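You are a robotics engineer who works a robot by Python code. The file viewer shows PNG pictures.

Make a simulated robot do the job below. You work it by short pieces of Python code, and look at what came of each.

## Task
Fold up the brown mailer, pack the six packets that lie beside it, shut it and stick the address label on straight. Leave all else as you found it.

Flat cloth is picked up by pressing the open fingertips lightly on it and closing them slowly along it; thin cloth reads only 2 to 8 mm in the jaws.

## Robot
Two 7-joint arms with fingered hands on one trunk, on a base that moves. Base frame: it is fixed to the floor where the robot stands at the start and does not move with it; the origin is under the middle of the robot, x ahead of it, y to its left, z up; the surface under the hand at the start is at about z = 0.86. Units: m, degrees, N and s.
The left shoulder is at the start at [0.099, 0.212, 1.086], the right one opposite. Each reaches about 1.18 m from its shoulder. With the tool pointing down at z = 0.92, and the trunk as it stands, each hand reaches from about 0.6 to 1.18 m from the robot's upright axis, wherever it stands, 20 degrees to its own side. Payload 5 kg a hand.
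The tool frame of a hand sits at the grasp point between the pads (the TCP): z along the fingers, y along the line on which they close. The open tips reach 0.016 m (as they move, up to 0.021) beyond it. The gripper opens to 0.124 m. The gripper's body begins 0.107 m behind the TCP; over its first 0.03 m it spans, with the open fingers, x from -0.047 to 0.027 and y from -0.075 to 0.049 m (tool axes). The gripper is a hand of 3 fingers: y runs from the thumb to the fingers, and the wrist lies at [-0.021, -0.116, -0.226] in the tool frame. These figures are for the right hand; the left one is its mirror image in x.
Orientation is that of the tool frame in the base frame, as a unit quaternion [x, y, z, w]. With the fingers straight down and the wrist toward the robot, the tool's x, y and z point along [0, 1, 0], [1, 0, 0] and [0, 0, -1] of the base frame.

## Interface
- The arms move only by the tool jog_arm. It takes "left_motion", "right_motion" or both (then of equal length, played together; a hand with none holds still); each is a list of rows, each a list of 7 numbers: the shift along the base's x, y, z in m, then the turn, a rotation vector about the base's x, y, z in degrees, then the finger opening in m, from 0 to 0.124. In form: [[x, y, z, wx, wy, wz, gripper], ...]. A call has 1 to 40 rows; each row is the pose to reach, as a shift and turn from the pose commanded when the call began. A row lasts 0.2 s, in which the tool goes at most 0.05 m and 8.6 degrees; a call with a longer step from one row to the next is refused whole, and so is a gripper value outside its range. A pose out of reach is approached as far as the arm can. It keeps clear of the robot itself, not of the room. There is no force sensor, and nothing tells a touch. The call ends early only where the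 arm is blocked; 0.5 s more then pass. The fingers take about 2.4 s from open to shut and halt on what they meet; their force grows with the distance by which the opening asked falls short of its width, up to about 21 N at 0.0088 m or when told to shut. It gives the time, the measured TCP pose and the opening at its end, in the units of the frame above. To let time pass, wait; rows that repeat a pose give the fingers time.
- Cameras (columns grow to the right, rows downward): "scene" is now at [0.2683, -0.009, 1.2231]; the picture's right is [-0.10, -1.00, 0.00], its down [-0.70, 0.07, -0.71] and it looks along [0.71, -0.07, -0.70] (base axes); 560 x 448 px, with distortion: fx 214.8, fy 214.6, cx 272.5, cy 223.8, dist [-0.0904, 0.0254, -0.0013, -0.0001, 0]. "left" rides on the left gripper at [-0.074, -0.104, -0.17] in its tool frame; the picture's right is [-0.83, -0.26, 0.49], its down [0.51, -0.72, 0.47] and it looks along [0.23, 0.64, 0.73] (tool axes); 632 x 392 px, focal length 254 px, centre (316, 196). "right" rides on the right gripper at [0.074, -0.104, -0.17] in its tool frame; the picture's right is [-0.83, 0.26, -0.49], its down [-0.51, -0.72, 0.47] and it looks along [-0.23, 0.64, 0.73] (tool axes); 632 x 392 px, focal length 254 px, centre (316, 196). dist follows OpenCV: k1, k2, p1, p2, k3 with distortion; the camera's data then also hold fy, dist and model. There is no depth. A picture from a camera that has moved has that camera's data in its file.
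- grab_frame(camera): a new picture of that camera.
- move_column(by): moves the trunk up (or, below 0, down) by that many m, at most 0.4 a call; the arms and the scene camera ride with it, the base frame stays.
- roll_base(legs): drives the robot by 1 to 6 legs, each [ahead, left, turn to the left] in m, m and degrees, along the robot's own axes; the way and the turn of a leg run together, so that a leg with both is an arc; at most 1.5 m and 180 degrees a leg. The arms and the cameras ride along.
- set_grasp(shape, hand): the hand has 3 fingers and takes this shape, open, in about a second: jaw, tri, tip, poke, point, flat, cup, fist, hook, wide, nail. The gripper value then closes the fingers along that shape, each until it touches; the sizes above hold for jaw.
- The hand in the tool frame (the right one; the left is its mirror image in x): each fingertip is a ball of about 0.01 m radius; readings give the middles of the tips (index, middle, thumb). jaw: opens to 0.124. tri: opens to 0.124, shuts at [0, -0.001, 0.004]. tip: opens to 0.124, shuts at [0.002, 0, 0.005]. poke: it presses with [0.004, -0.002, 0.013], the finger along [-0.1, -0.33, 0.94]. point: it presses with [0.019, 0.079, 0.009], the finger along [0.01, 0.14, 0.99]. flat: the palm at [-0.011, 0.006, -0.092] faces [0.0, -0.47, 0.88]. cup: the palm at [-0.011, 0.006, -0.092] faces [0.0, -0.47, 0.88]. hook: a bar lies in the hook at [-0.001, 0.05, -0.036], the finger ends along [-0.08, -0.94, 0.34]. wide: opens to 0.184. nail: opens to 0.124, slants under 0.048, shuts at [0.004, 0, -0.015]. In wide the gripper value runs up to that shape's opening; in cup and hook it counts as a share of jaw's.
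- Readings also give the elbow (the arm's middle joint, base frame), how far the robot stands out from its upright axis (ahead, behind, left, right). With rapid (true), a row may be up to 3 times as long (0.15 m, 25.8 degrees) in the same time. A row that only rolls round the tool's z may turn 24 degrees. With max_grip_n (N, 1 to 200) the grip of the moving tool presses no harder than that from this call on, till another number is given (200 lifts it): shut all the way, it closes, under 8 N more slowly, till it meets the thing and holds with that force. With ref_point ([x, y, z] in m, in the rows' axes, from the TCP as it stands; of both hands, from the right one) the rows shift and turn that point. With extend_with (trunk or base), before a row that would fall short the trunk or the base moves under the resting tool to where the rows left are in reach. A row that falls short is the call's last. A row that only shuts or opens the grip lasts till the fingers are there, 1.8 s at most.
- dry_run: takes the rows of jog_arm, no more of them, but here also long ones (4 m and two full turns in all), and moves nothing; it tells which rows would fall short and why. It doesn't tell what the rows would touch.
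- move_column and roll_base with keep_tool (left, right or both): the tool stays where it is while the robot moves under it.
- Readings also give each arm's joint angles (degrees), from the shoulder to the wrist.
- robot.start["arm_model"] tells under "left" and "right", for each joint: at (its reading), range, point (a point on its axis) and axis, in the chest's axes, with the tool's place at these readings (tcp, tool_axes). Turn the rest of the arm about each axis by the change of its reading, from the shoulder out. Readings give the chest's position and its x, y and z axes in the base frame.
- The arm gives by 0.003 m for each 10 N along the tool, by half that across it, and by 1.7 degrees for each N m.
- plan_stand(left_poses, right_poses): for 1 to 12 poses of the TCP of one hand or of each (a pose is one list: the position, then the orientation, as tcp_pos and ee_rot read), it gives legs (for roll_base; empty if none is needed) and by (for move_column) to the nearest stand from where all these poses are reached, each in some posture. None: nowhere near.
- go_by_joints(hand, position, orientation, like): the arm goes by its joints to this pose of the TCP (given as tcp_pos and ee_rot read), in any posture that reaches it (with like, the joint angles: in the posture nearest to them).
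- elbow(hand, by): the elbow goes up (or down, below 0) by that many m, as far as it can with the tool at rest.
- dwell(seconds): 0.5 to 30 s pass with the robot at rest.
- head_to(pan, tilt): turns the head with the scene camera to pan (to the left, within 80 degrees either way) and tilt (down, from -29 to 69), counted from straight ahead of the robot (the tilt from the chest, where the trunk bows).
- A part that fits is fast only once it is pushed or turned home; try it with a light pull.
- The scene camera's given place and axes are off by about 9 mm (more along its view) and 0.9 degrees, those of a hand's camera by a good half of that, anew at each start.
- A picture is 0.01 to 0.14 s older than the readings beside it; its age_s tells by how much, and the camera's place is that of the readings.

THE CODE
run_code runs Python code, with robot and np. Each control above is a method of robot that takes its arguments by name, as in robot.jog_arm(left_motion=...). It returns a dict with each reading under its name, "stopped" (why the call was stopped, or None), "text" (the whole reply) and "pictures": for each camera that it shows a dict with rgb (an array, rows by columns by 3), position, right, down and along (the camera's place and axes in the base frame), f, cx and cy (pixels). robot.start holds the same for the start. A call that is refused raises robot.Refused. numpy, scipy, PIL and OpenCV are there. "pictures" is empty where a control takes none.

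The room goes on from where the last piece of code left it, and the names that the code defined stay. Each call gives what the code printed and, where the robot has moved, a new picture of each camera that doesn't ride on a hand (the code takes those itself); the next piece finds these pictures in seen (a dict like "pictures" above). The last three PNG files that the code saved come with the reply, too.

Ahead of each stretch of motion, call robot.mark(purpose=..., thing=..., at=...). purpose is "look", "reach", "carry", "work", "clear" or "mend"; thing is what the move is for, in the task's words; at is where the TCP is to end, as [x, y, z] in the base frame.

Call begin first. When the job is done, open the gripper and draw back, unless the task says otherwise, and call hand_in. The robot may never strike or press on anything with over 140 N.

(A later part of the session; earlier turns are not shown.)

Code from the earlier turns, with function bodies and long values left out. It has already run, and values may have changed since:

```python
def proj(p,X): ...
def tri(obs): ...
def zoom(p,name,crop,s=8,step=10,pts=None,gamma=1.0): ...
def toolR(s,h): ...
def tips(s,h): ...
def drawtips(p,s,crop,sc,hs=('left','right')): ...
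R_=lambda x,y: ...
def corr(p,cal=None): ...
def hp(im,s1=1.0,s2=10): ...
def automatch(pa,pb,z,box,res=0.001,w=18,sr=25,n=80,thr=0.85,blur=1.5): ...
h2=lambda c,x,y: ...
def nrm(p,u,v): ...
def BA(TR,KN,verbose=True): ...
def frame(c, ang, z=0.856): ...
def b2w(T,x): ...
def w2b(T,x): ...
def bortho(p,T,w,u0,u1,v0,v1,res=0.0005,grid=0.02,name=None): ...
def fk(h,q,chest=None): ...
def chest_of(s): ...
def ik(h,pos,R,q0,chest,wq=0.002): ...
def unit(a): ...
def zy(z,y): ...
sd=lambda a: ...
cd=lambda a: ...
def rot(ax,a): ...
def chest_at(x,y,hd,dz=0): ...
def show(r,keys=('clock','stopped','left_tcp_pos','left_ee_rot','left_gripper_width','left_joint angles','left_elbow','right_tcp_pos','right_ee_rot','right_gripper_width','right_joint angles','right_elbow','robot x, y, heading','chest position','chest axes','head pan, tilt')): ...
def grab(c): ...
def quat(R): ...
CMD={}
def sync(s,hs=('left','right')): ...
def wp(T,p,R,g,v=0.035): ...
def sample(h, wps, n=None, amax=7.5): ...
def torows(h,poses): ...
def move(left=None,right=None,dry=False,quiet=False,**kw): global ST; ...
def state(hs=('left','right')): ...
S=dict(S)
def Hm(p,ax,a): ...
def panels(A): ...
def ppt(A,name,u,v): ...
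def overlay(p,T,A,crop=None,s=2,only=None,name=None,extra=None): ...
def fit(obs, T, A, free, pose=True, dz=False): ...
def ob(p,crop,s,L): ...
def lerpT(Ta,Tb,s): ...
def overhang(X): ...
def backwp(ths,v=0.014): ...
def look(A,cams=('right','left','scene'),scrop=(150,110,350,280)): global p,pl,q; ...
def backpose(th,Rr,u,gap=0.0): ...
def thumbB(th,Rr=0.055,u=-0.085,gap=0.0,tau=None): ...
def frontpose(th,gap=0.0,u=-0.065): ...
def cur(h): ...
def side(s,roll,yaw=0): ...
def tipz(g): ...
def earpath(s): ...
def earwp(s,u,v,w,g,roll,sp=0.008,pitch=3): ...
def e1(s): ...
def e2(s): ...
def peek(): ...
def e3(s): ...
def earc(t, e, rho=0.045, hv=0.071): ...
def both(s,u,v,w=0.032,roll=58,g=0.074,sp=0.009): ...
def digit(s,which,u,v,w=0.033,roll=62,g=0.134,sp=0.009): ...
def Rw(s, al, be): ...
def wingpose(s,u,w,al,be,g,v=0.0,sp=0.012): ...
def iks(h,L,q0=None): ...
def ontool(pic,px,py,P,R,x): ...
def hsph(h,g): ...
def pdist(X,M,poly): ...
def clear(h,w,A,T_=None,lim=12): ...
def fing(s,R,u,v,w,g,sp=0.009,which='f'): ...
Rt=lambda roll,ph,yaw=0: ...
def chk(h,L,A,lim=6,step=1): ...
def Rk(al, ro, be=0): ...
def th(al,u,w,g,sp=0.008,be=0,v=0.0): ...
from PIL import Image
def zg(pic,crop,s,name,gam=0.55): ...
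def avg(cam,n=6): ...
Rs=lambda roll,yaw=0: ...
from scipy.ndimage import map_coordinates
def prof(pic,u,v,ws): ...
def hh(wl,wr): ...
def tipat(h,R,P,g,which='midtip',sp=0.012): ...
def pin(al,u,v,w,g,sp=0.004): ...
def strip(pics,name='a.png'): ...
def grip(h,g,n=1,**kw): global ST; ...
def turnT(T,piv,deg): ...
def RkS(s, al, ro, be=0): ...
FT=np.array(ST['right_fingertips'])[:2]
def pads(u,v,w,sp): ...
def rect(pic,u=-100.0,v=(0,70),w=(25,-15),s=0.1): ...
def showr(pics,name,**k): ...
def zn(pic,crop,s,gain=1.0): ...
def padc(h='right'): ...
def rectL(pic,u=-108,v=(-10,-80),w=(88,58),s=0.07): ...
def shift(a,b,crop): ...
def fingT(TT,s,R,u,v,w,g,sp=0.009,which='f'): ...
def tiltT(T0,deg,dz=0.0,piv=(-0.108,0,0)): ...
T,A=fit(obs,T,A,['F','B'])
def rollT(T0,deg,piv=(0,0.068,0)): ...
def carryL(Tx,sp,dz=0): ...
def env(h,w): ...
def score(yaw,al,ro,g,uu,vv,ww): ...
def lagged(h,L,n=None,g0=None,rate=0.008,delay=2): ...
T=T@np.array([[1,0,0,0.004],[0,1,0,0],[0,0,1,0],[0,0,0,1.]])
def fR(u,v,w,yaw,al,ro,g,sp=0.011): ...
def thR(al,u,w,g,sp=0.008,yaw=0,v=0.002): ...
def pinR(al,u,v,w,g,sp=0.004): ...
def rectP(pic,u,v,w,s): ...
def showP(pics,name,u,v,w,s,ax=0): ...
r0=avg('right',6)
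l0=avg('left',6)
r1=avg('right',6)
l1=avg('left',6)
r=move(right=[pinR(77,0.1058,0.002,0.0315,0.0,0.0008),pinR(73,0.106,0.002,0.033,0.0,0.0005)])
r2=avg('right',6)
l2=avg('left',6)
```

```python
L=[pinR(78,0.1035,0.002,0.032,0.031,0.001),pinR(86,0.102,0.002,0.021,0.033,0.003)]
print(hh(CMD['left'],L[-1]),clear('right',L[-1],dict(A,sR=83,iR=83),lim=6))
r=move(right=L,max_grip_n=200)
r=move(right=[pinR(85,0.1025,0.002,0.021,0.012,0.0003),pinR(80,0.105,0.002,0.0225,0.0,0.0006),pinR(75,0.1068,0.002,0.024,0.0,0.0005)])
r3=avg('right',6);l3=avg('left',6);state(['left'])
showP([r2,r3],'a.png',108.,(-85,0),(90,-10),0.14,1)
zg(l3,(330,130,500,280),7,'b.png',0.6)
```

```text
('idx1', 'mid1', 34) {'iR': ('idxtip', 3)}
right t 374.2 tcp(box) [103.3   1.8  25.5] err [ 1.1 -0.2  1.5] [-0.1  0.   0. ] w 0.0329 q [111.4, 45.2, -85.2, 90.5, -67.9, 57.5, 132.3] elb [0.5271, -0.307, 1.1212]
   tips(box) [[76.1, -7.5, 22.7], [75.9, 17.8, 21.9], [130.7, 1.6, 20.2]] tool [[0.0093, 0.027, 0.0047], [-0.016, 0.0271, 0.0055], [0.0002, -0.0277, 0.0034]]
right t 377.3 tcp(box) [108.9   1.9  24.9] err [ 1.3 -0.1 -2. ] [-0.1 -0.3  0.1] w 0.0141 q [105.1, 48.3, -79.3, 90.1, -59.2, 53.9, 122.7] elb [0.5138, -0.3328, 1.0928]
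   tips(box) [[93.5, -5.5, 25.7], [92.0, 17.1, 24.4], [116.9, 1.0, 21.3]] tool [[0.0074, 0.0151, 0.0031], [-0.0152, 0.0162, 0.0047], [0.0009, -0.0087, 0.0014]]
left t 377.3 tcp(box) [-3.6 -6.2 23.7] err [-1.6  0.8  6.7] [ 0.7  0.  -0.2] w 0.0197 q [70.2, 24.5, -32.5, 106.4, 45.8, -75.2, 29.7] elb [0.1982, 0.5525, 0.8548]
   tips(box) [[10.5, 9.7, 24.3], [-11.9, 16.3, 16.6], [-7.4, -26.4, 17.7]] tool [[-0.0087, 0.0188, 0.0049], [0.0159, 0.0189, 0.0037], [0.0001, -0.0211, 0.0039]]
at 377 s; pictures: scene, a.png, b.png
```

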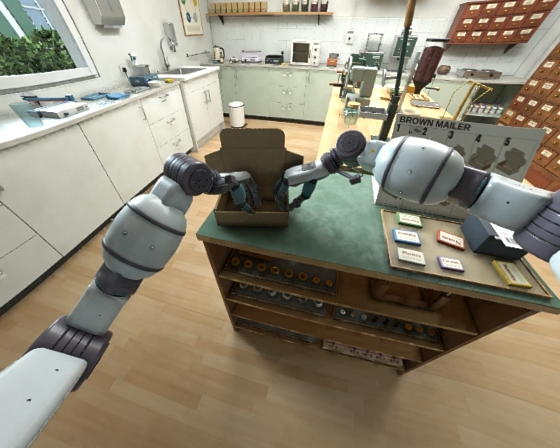

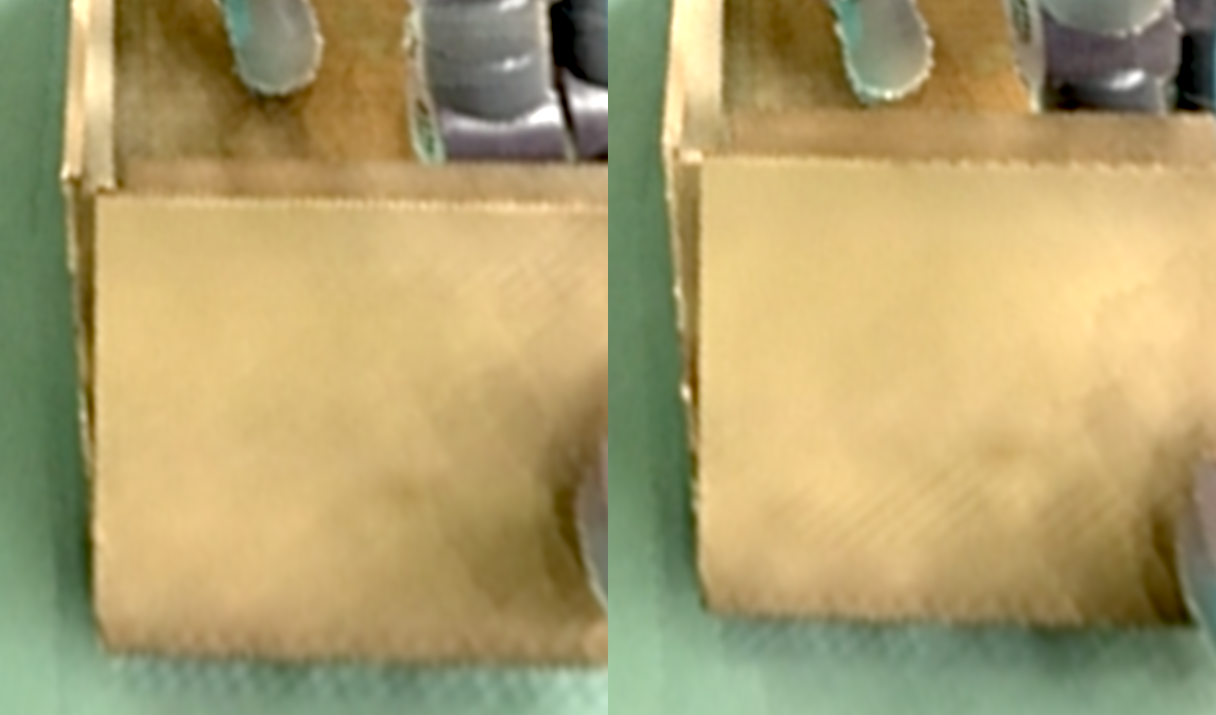

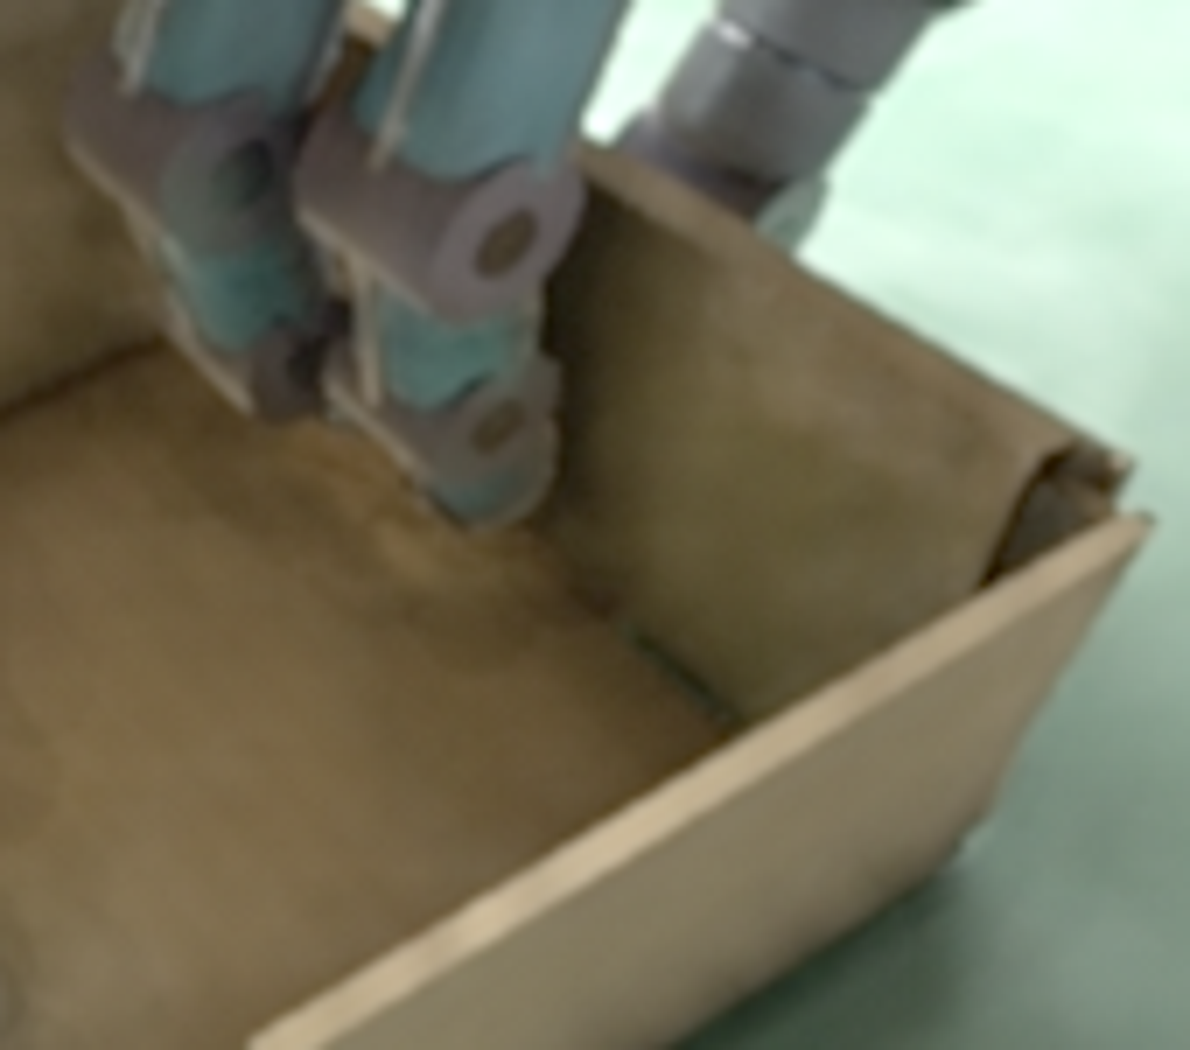

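```python
Rql=RkS(-1,47,90,4);FTl=FT*[-1,1,1]
def padsL(u,v,w,sp): return wp(T,np.array([u,v,w])-Rql@FTl.mean(0),Rql,0.004,sp)
print(((Rql@FTl.T).T*1000).round(1))
LR=[pinR(82,0.1068,0.002,0.0155,0.0,0.001)]
LL=[wp(T,(0.0,-0.012,0.05),RkS(-1,66,22),0.008,0.012),wp(T,(0.02,-0.03,0.095),RkS(-1,57,55,2),0.004,0.02),wp(T,(0.06,-0.046,0.104),RkS(-1,48,85,4),0.004,0.02),padsL(0.102,-0.043,0.088,0.012)]
A.update(sR=85,iR=95,F=84)
n=max(sample('left',LL),sample('right',LR));print(n)
chk('left',LL,A,lim=7);H=[hh(a,b)[2] for a,b in zip(sample('left',LL,n),sample('right',LR,n))];print(H)
move(left=LL,right=LR,dry=True);iks('left',LL)
```

```text
[[ 9.4 -8.   2.7]
 [10.2 15.6  5.3]]
15
14 [ 92. -47.  84.] {'sR': ('thtip', 6), 'iR': ('thtip', 6)}
[53, 49, 45, 38, 33, 31, 31, 29, 21, 12, 6, 2, 0, 2, 1]
15 rows: every row is in reach
left fingertips at the last pose, as now bent (base frame): [[0.66, 0.175, 0.952], [0.683, 0.182, 0.954], [0.662, 0.207, 0.926]]
right fingertips at the last pose, as now bent (base frame): [[0.705, 0.203, 0.878], [0.727, 0.207, 0.877], [0.717, 0.18, 0.875]]
[ 71.  25. -31. 106.  53. -74.  23.] 0.0 0.0 elb [0.2  0.56 0.86] wrist(box) [-120.  -81.  195.]
[ 70.  22. -23. 101.  78. -71. -15.] 0.0 0.0 elb [0.2  0.53 0.85] wrist(box) [-143.  -65.  206.]
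[ 69.  14. -19.  95.  95. -77. -50.] 0.0 0.0 elb [0.23 0.48 0.83] wrist(box) [-124.  -45.  184.]
[ 68.  12. -20.  92.  95. -78. -57.] 0.0 0.0 elb [0.23 0.46 0.82] wrist(box) [-93. -38. 161.]
at 377 s; pictures: scene
```

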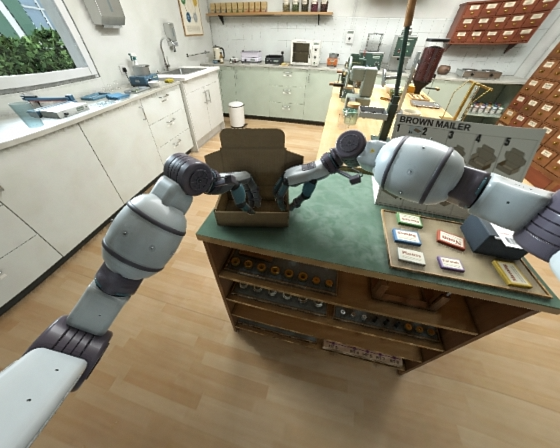

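```python
LL=[wp(T,(0.0,-0.012,0.05),RkS(-1,66,22),0.008,0.012),wp(T,(0.02,-0.035,0.097),RkS(-1,57,55,2),0.004,0.02),wp(T,(0.06,-0.054,0.106),RkS(-1,48,85,4),0.004,0.02),padsL(0.102,-0.0475,0.088,0.012)]
n=max(sample('left',LL),sample('right',LR))
chk('left',LL,A,lim=6);H=[hh(a,b)[2] for a,b in zip(sample('left',LL,n),sample('right',LR,n))];print(H)
print(clear('left',padsL(0.102,-0.0475,0.077,0.01),A,lim=8),hh(padsL(0.102,-0.0475,0.077,0.01),pinR(82,0.1068,0.002,0.019,0.012)))
if min(H)>=4:
    robot.mark(purpose='reach',thing='top of the right side wall of the mailer',at=[float(x) for x in LL[-1][0]])
    r=move(left=LL,right=LR)
    r4=avg('right',6);l4=avg('left',6)
    showP([r3,r4],'a.png',108.,(-85,0),(90,-10),0.14,1)
    showP([l4],'b.png',100.,(75,-15),(17,-16),0.08);showP([l4],'c.png',103.,(-10,-80),(85,58),0.07)
```

```text
[53, 49, 45, 38, 33, 32, 33, 31, 23, 15, 11, 9, 7, 7, 6]
{'F': ('idxtip', 8), 'eFR': ('midtip', 3), 'oR': ('idxtip', 1), 'sR': ('idxtip', 0), 'iR': ('idxtip', 0)} ('mid1', 'palm', 6)
left t 381.5 tcp(box) [ 92.3 -52.7  83.9] err [ 0.1 -1.4 -0.1] [ 0.2  0.  -0. ] w 0.0062 q [69.3, 16.1, -25.8, 93.2, 99.5, -72.5, -57.1] elb [0.2255, 0.4946, 0.8364]
   tips(box) [[104.9, -61.6, 87.6], [102.5, -36.9, 90.1], [84.4, -52.5, 74.0]] tool [[-0.0093, 0.0118, 0.0053], [0.0156, 0.0117, 0.0036], [0.0, -0.0125, 0.0019]]
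right t 381.5 tcp(box) [109.3   2.1  23.4] err [2.1 0.1 4.9] [ 0.1  0.1 -0.3] w 0.0098 q [108.8, 46.9, -82.8, 90.7, -65.1, 55.6, 128.8] elb [0.52, -0.3229, 1.1087]
   tips(box) [[92.8, -7.1, 21.9], [92.7, 17.4, 21.0], [116.6, 1.2, 20.6]] tool [[0.0093, 0.0161, 0.0038], [-0.0152, 0.0162, 0.0047], [0.0009, -0.0076, 0.0018]]
at 382 s; pictures: scene, a.png, b.png, c.png
```

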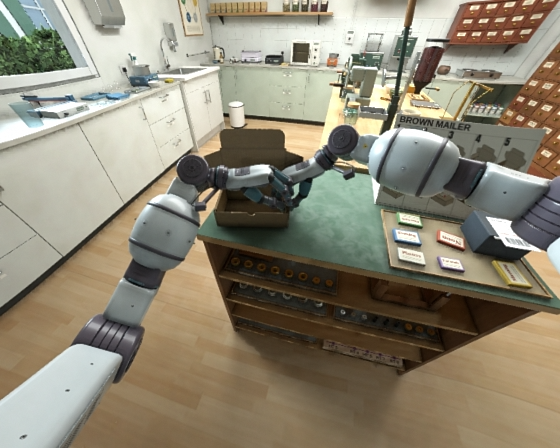

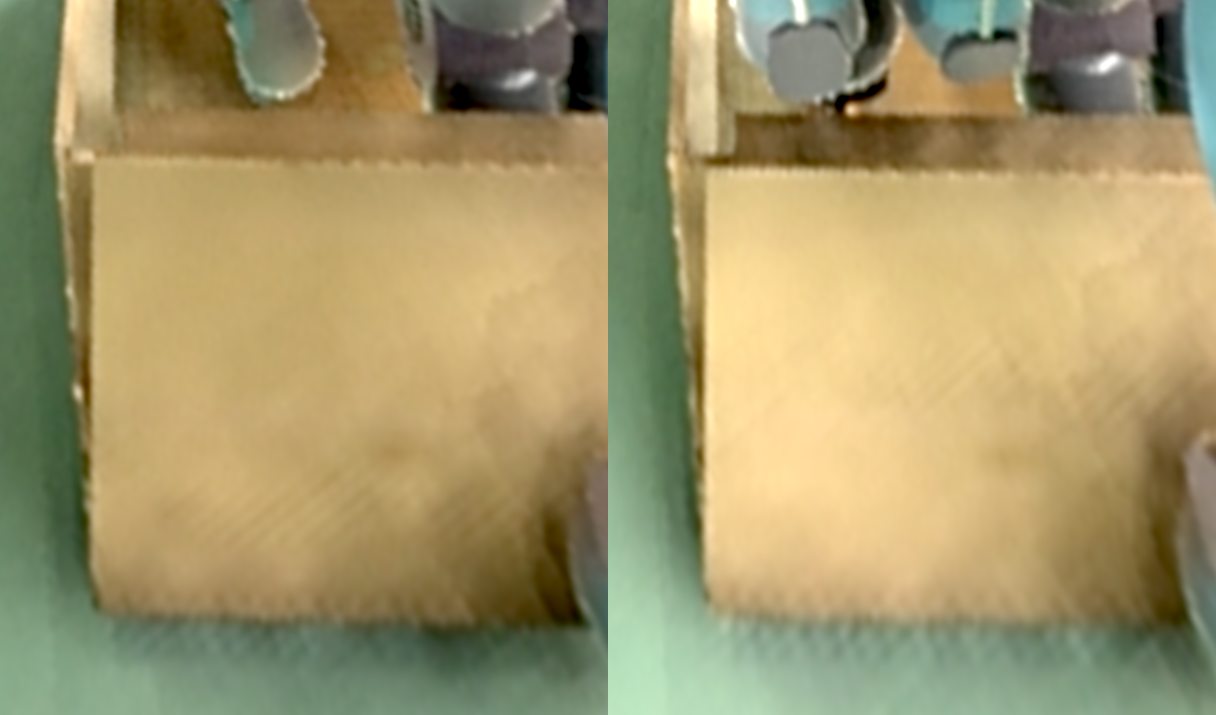

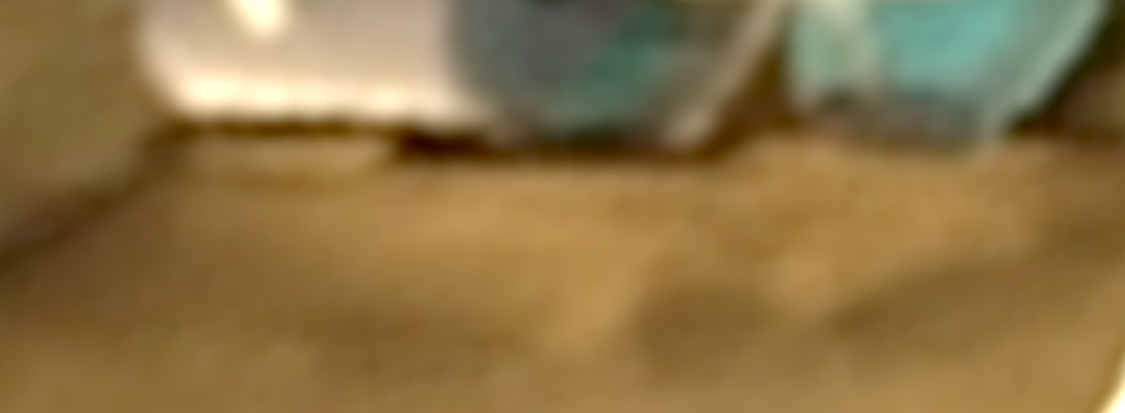

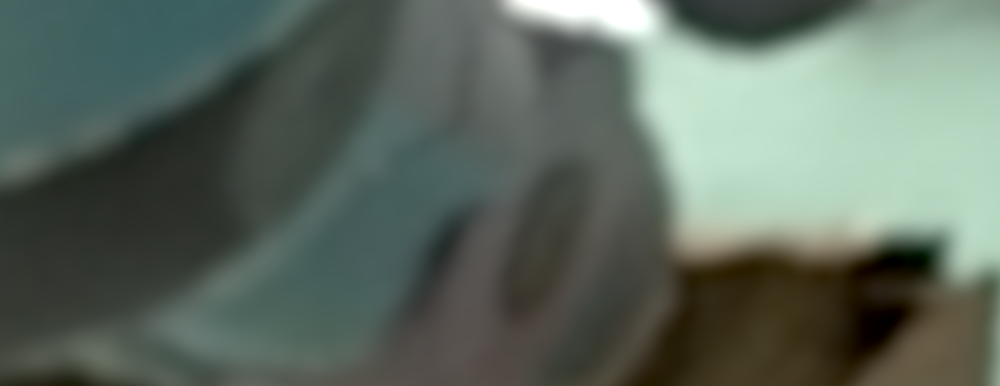

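```python
r=move(left=[padsL(0.0955,-0.0465,0.086,0.004),padsL(0.094,-0.0465,0.0805,0.003)]);state(['right'])
r5=avg('right',6);l5=avg('left',6)
showP([r4,r5],'a.png',108.,(-85,0),(90,50),0.1,0)
showP([l4,l5],'b.png',100.,(75,-15),(17,-16),0.08);showP([l4,l5],'c.png',103.,(-10,-80),(85,58),0.07)
```

```text
left t 382.7 tcp(box) [ 86.1 -50.4  77.2] err [ 1.9 -0.1  0.7] [ 0.2  0.  -0. ] w 0.0062 q [68.9, 16.5, -25.4, 92.5, 100.0, -73.0, -58.2] elb [0.2187, 0.4949, 0.8331]
   tips(box) [[98.8, -59.3, 80.9], [96.4, -34.6, 83.4], [78.2, -50.2, 67.3]] tool [[-0.0093, 0.0118, 0.0053], [0.0156, 0.0117, 0.0036], [0.0, -0.0125, 0.0019]]
right t 382.7 tcp(box) [109.3   2.1  23.4] err [2.1 0.1 4.9] [ 0.2  0.2 -0.5] w 0.0098 q [108.8, 46.8, -82.8, 90.7, -65.1, 55.6, 128.9] elb [0.52, -0.3229, 1.1087]
   tips(box) [[92.8, -7.1, 21.9], [92.7, 17.4, 21.1], [116.6, 1.1, 20.5]] tool [[0.0093, 0.0161, 0.0038], [-0.0152, 0.0162, 0.0047], [0.0009, -0.0076, 0.0018]]
at 383 s; pictures: scene, a.png, b.png, c.png
```

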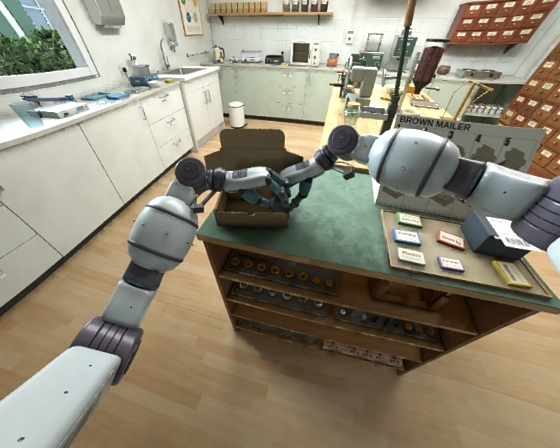

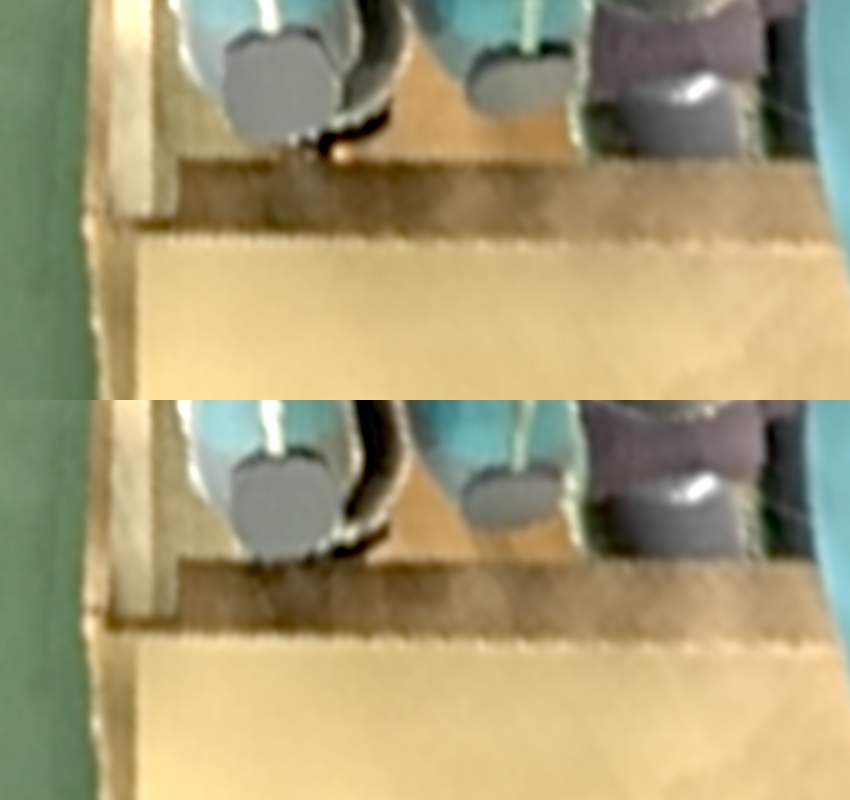

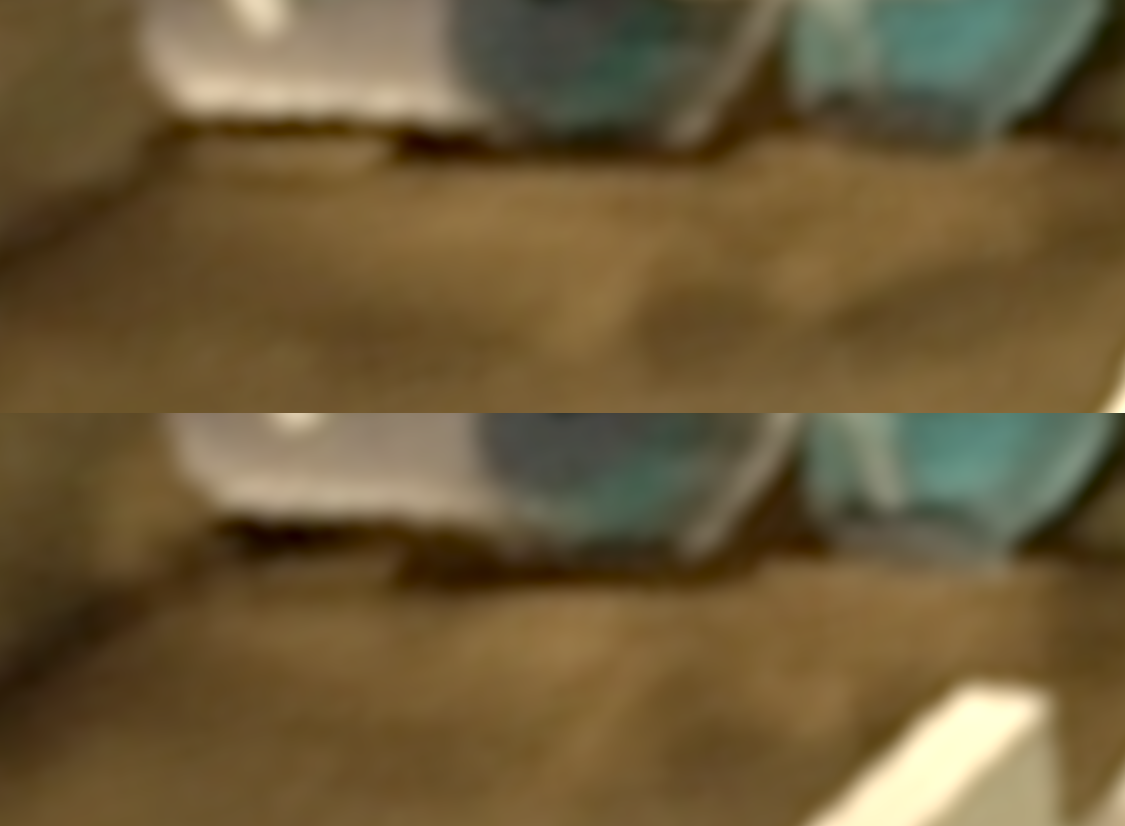

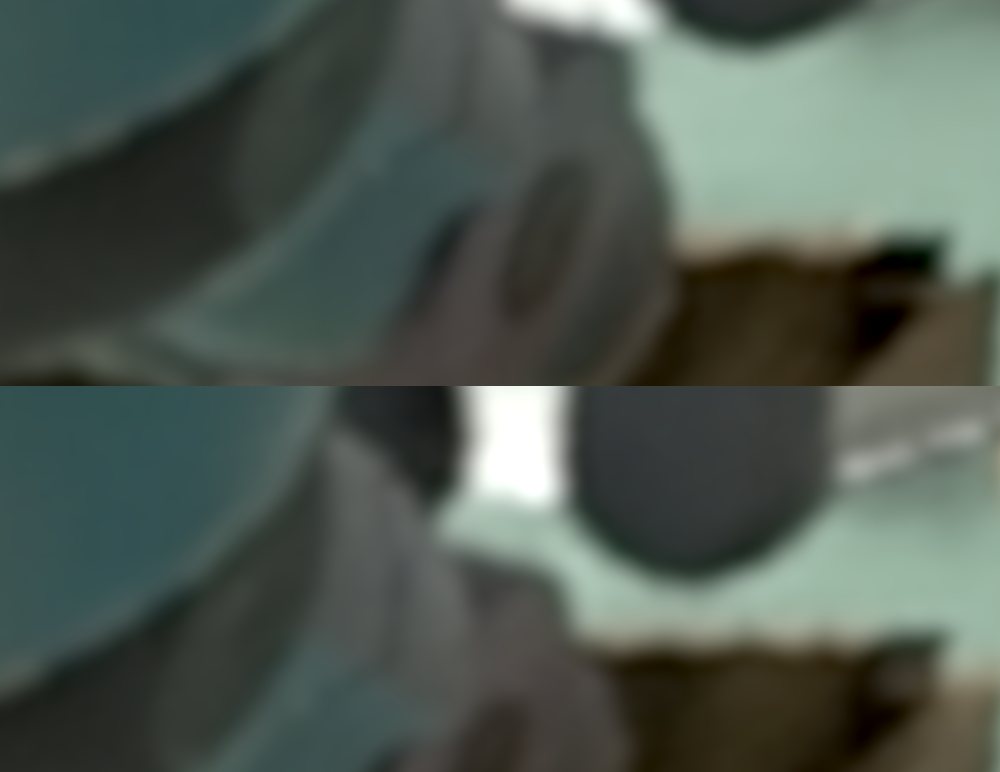

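```python
robot.mark(purpose='work',thing='right inner wall of the mailer, tabs into their slots',at=[float(x) for x in padsL(0.0925,-0.046,0.075,0.01)[0]])
r=move(left=[padsL(0.093,-0.0465,0.070,0.0025)],quiet=True)
r=grip('right',0.0,4,max_grip_n=4)
r=move(left=[padsL(0.0925,-0.046,0.0635,0.0012)]);state(['right'])
print([l for l in r['text'].split('\n') if l.split(':')[0] not in S])
r6=avg('right',6);l6=avg('left',6)
showP([r5,r6],'a.png',108.,(-85,0),(90,50),0.1,0)
showP([l5,l6],'b.png',100.,(75,-15),(17,-16),0.08);showP([l5,l6],'c.png',103.,(-10,-80),(85,58),0.07)
```

```text
right t 385.3 tcp(box) [108.8   1.2  20.4] err [ 1.6 -0.8  1.9] [ 0.2 -0.2 -0.3] w 0.0101 q [108.7, 46.8, -82.9, 90.6, -65.2, 55.6, 128.8] elb [0.5239, -0.3219, 1.1078]
   tips(box) [[91.5, -6.5, 18.2], [91.0, 16.0, 17.0], [117.5, 0.9, 16.0]] tool [[0.0078, 0.0168, 0.0045], [-0.0147, 0.0173, 0.0059], [0.0002, -0.0092, 0.0032]]
left t 386.9 tcp(box) [ 81.2 -50.   67.8] err [-1.5 -0.2  8.3] [ 0.2 -1.   0.1] w 0.0053 q [68.0, 16.4, -24.8, 91.9, 100.7, -72.9, -59.7] elb [0.2167, 0.4938, 0.8277]
   tips(box) [[95.9, -57.8, 72.4], [92.5, -33.9, 73.8], [73.5, -49.9, 57.8]] tool [[-0.0083, 0.0138, 0.0063], [0.0158, 0.0123, 0.0047], [0.0, -0.0125, 0.0019]]
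right t 386.9 tcp(box) [109.2   1.7  19.3] err [ 2.  -0.3  0.8] [ 0.1 -0.3 -0.2] w 0.0109 q [108.7, 46.7, -83.0, 90.5, -65.2, 55.6, 128.8] elb [0.525, -0.3183, 1.1069]
   tips(box) [[92.0, -6.0, 17.1], [91.4, 16.5, 15.8], [117.9, 1.5, 14.9]] tool [[0.0078, 0.0168, 0.0045], [-0.0147, 0.0173, 0.0059], [0.0002, -0.0092, 0.0032]]
[]
at 387 s; pictures: scene, a.png, b.png, c.png
```

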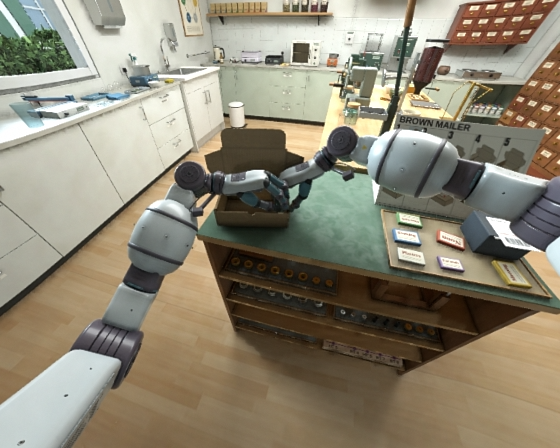

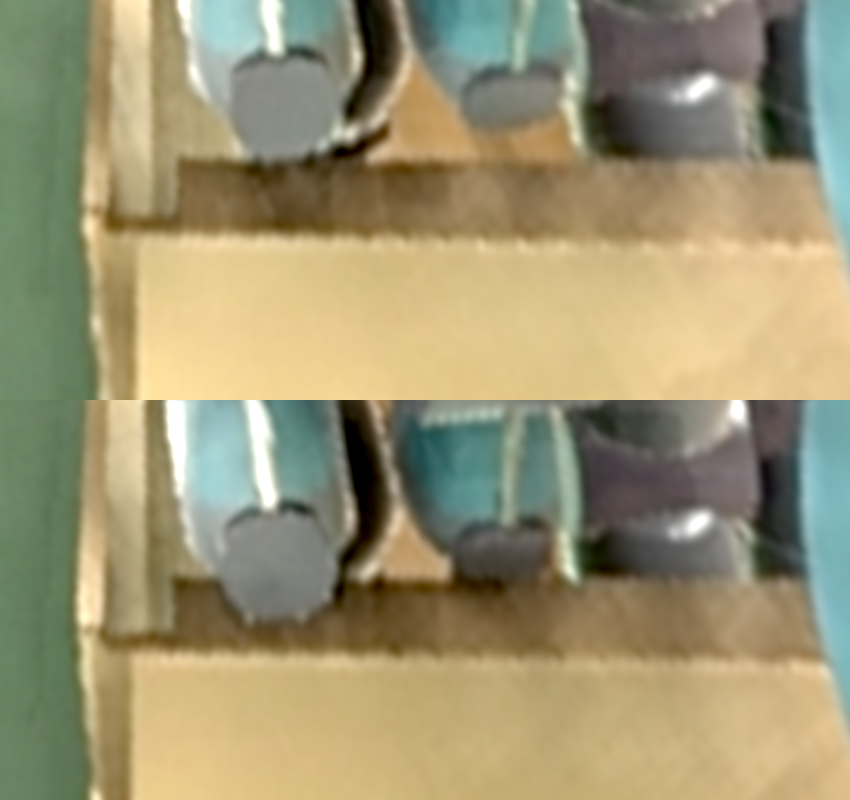

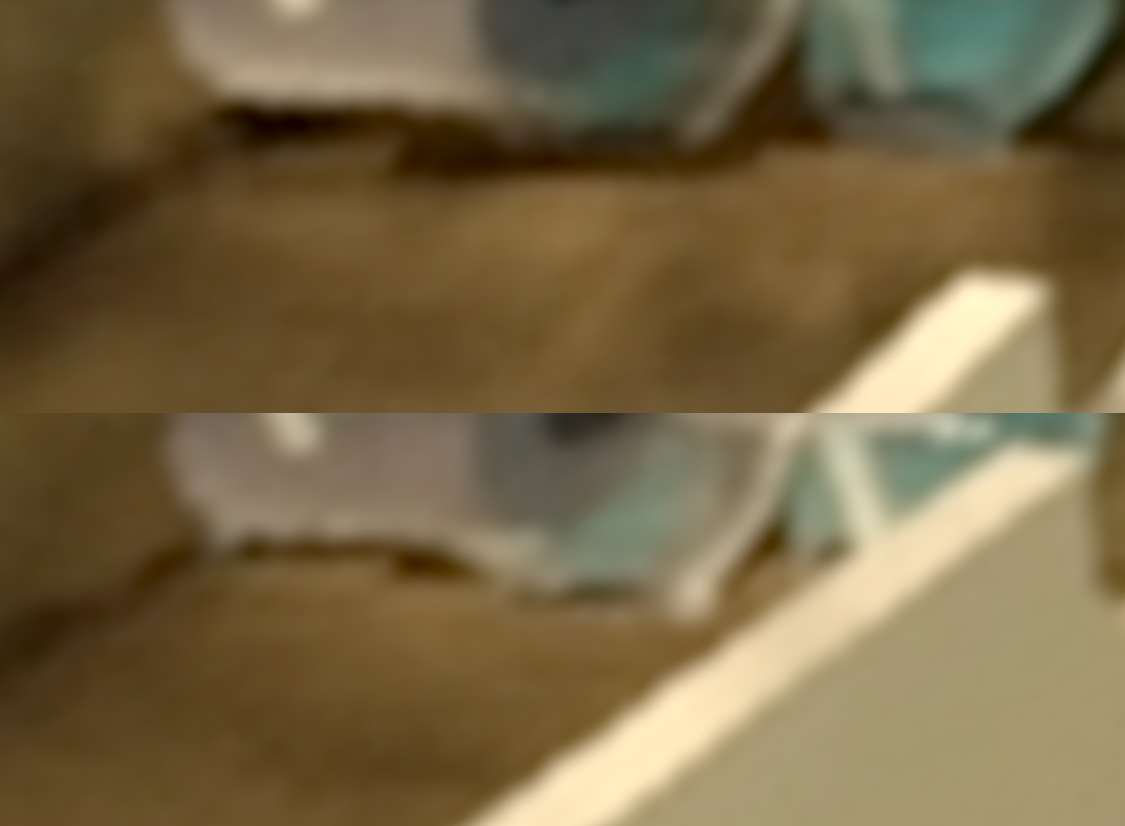

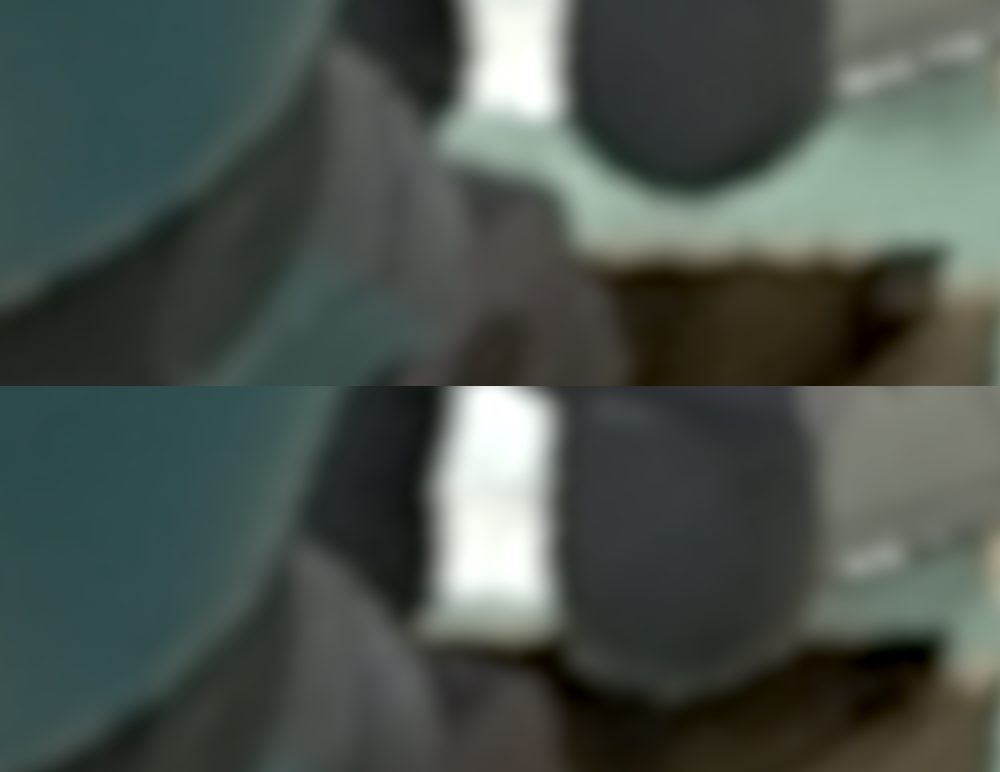

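```python
r=move(left=[padsL(0.093,-0.046,0.0592,0.001)])
r7=avg('right',6);l7=avg('left',6)
cr,Rr=cur('right')
r=move(right=[wp(T,cr+[0,0,0.001],Rr,0.022,0.0004),wp(T,cr+[-0.001,0,0.018],Rr,0.036,0.004)],max_grip_n=200);state(['left'])
r8=avg('right',6);l8=avg('left',6)
showP([r6,r7,r8],'a.png',108.,(-85,0),(90,55),0.1,0)
showP([l6,l7,l8],'b.png',100.,(75,-15),(15,-12),0.08);showP([l6,l7,l8],'c.png',103.,(-10,-80),(80,58),0.07)
```

```text
left t 388.5 tcp(box) [ 81.9 -51.8  68.3] err [-1.2 -2.  13.1] [ 0.1 -1.4 -0. ] w 0.0052 q [67.8, 16.2, -24.7, 91.7, 101.1, -73.0, -60.0] elb [0.2174, 0.4915, 0.8299]
   tips(box) [[96.5, -60.0, 72.9], [92.9, -35.5, 73.3], [74.3, -51.6, 58.2]] tool [[-0.0086, 0.0137, 0.0063], [0.016, 0.0113, 0.0052], [0.0, -0.0125, 0.0019]]
right t 391.4 tcp(box) [107.2   1.5  37.4] err [ 0.9 -0.5  0.9] [ 0.2 -0.2 -0.2] w 0.0344 q [109.8, 46.8, -82.5, 90.9, -65.0, 56.6, 129.8] elb [0.5246, -0.321, 1.1138]
   tips(box) [[78.4, -5.8, 36.4], [79.3, 17.9, 36.0], [135.3, 1.8, 29.6]] tool [[0.0074, 0.0283, 0.0049], [-0.0163, 0.0275, 0.0052], [-0.0004, -0.0289, 0.0039]]
left t 391.4 tcp(box) [ 82.1 -50.9  70.3] err [-1.1 -1.1 15.1] [ 0.1 -1.4  0.3] w 0.0046 q [67.8, 16.2, -24.6, 91.7, 101.0, -72.8, -59.8] elb [0.2174, 0.4915, 0.8299]
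   tips(box) [[94.9, -59.2, 74.5], [92.8, -34.1, 75.3], [74.5, -50.8, 60.2]] tool [[-0.0087, 0.012, 0.0053], [0.0164, 0.0112, 0.0051], [0.0, -0.0125, 0.0019]]
at 391 s; pictures: scene, a.png, b.png, c.png
```

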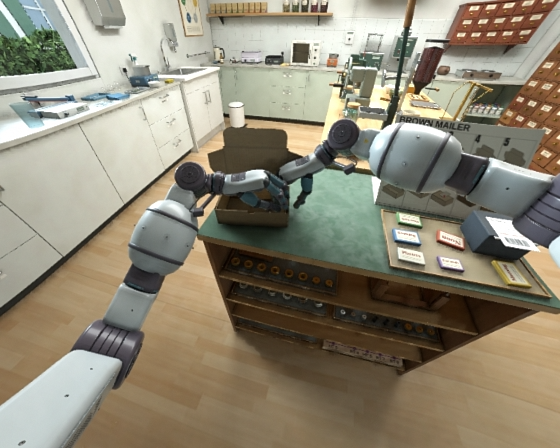

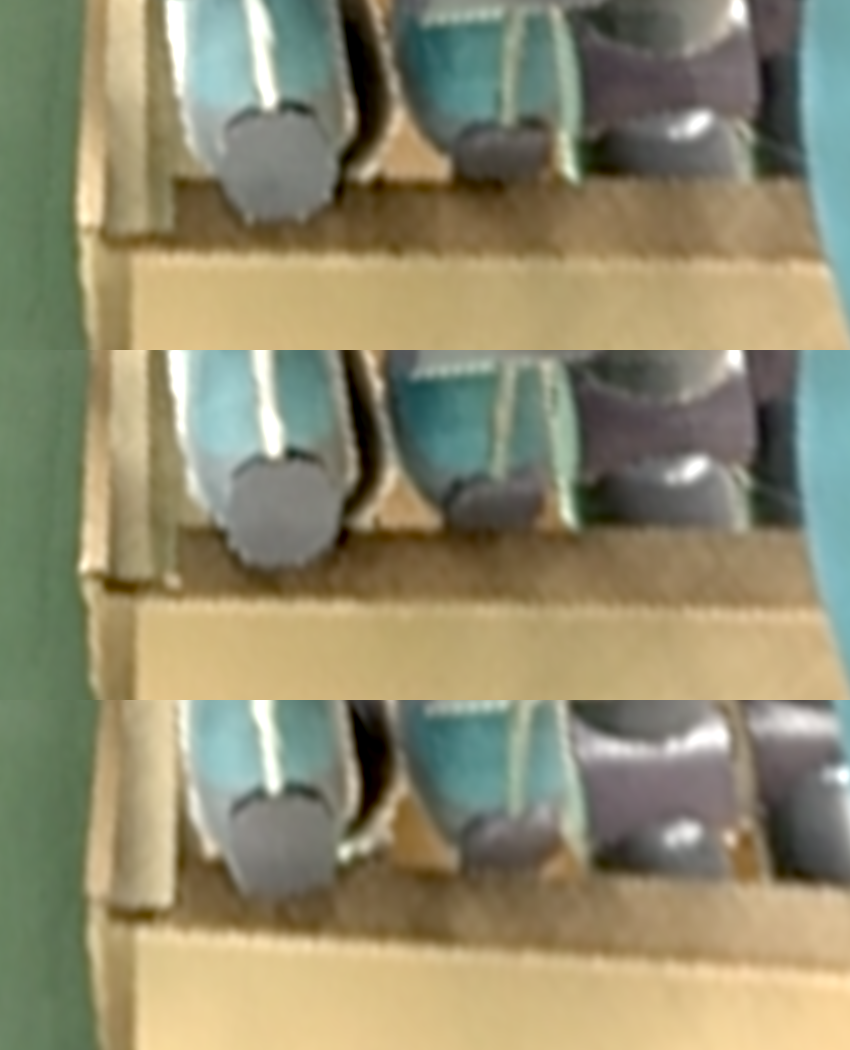

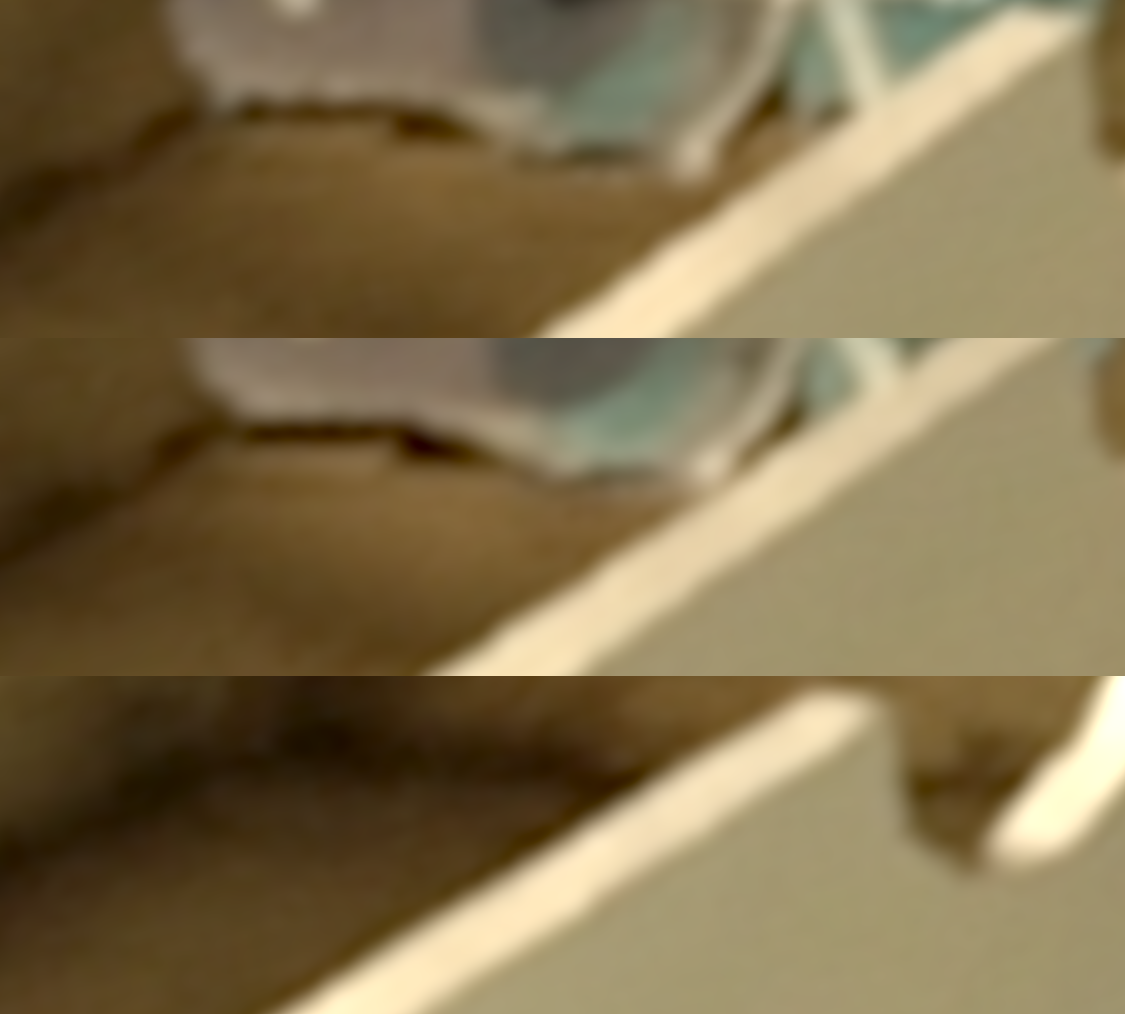

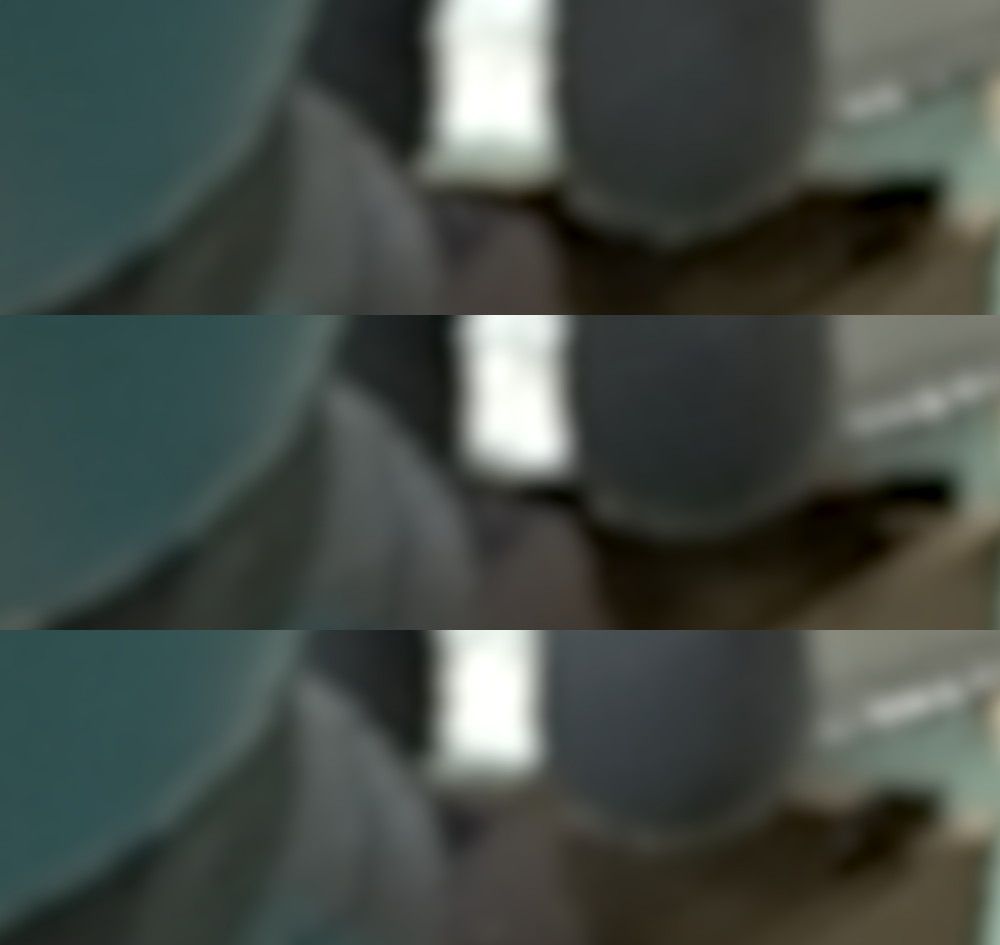

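```python
cl,Rl=cur('left')
robot.mark(purpose='clear',thing='right side wall of the mailer',at=[float(x) for x in b2w(T,cl+[-0.004,0,0.032])])
r=move(left=[wp(T,cl+[0,0,0.016],Rl,0.004,0.002),wp(T,cl+[-0.004,0,0.032],Rl,0.004,0.006)])
r9=avg('right',6);l9=avg('left',8)
showP([r7,r8,r9],'a.png',108.,(-85,0),(90,55),0.1,0)
zg(l9,(190,230,400,392),6,'b.png',0.55)
q=grab('scene');overlay(q,T,A,(170,110,380,260),5,name='c.png')
```

```text
left t 394.0 tcp(box) [ 79.5 -48.7  87.5] err [0.3 1.  0.3] [ 0.1  0.1 -0. ] w 0.0049 q [69.5, 16.7, -24.9, 92.9, 100.2, -73.5, -57.2] elb [0.2245, 0.4978, 0.8394]
   tips(box) [[91.0, -58.1, 90.8], [90.4, -32.0, 92.3], [72.6, -48.7, 75.8]] tool [[-0.0097, 0.0107, 0.0048], [0.0164, 0.0112, 0.0051], [-0.0003, -0.013, 0.0039]]
at 394 s; pictures: scene, a.png, b.png, c.png
```

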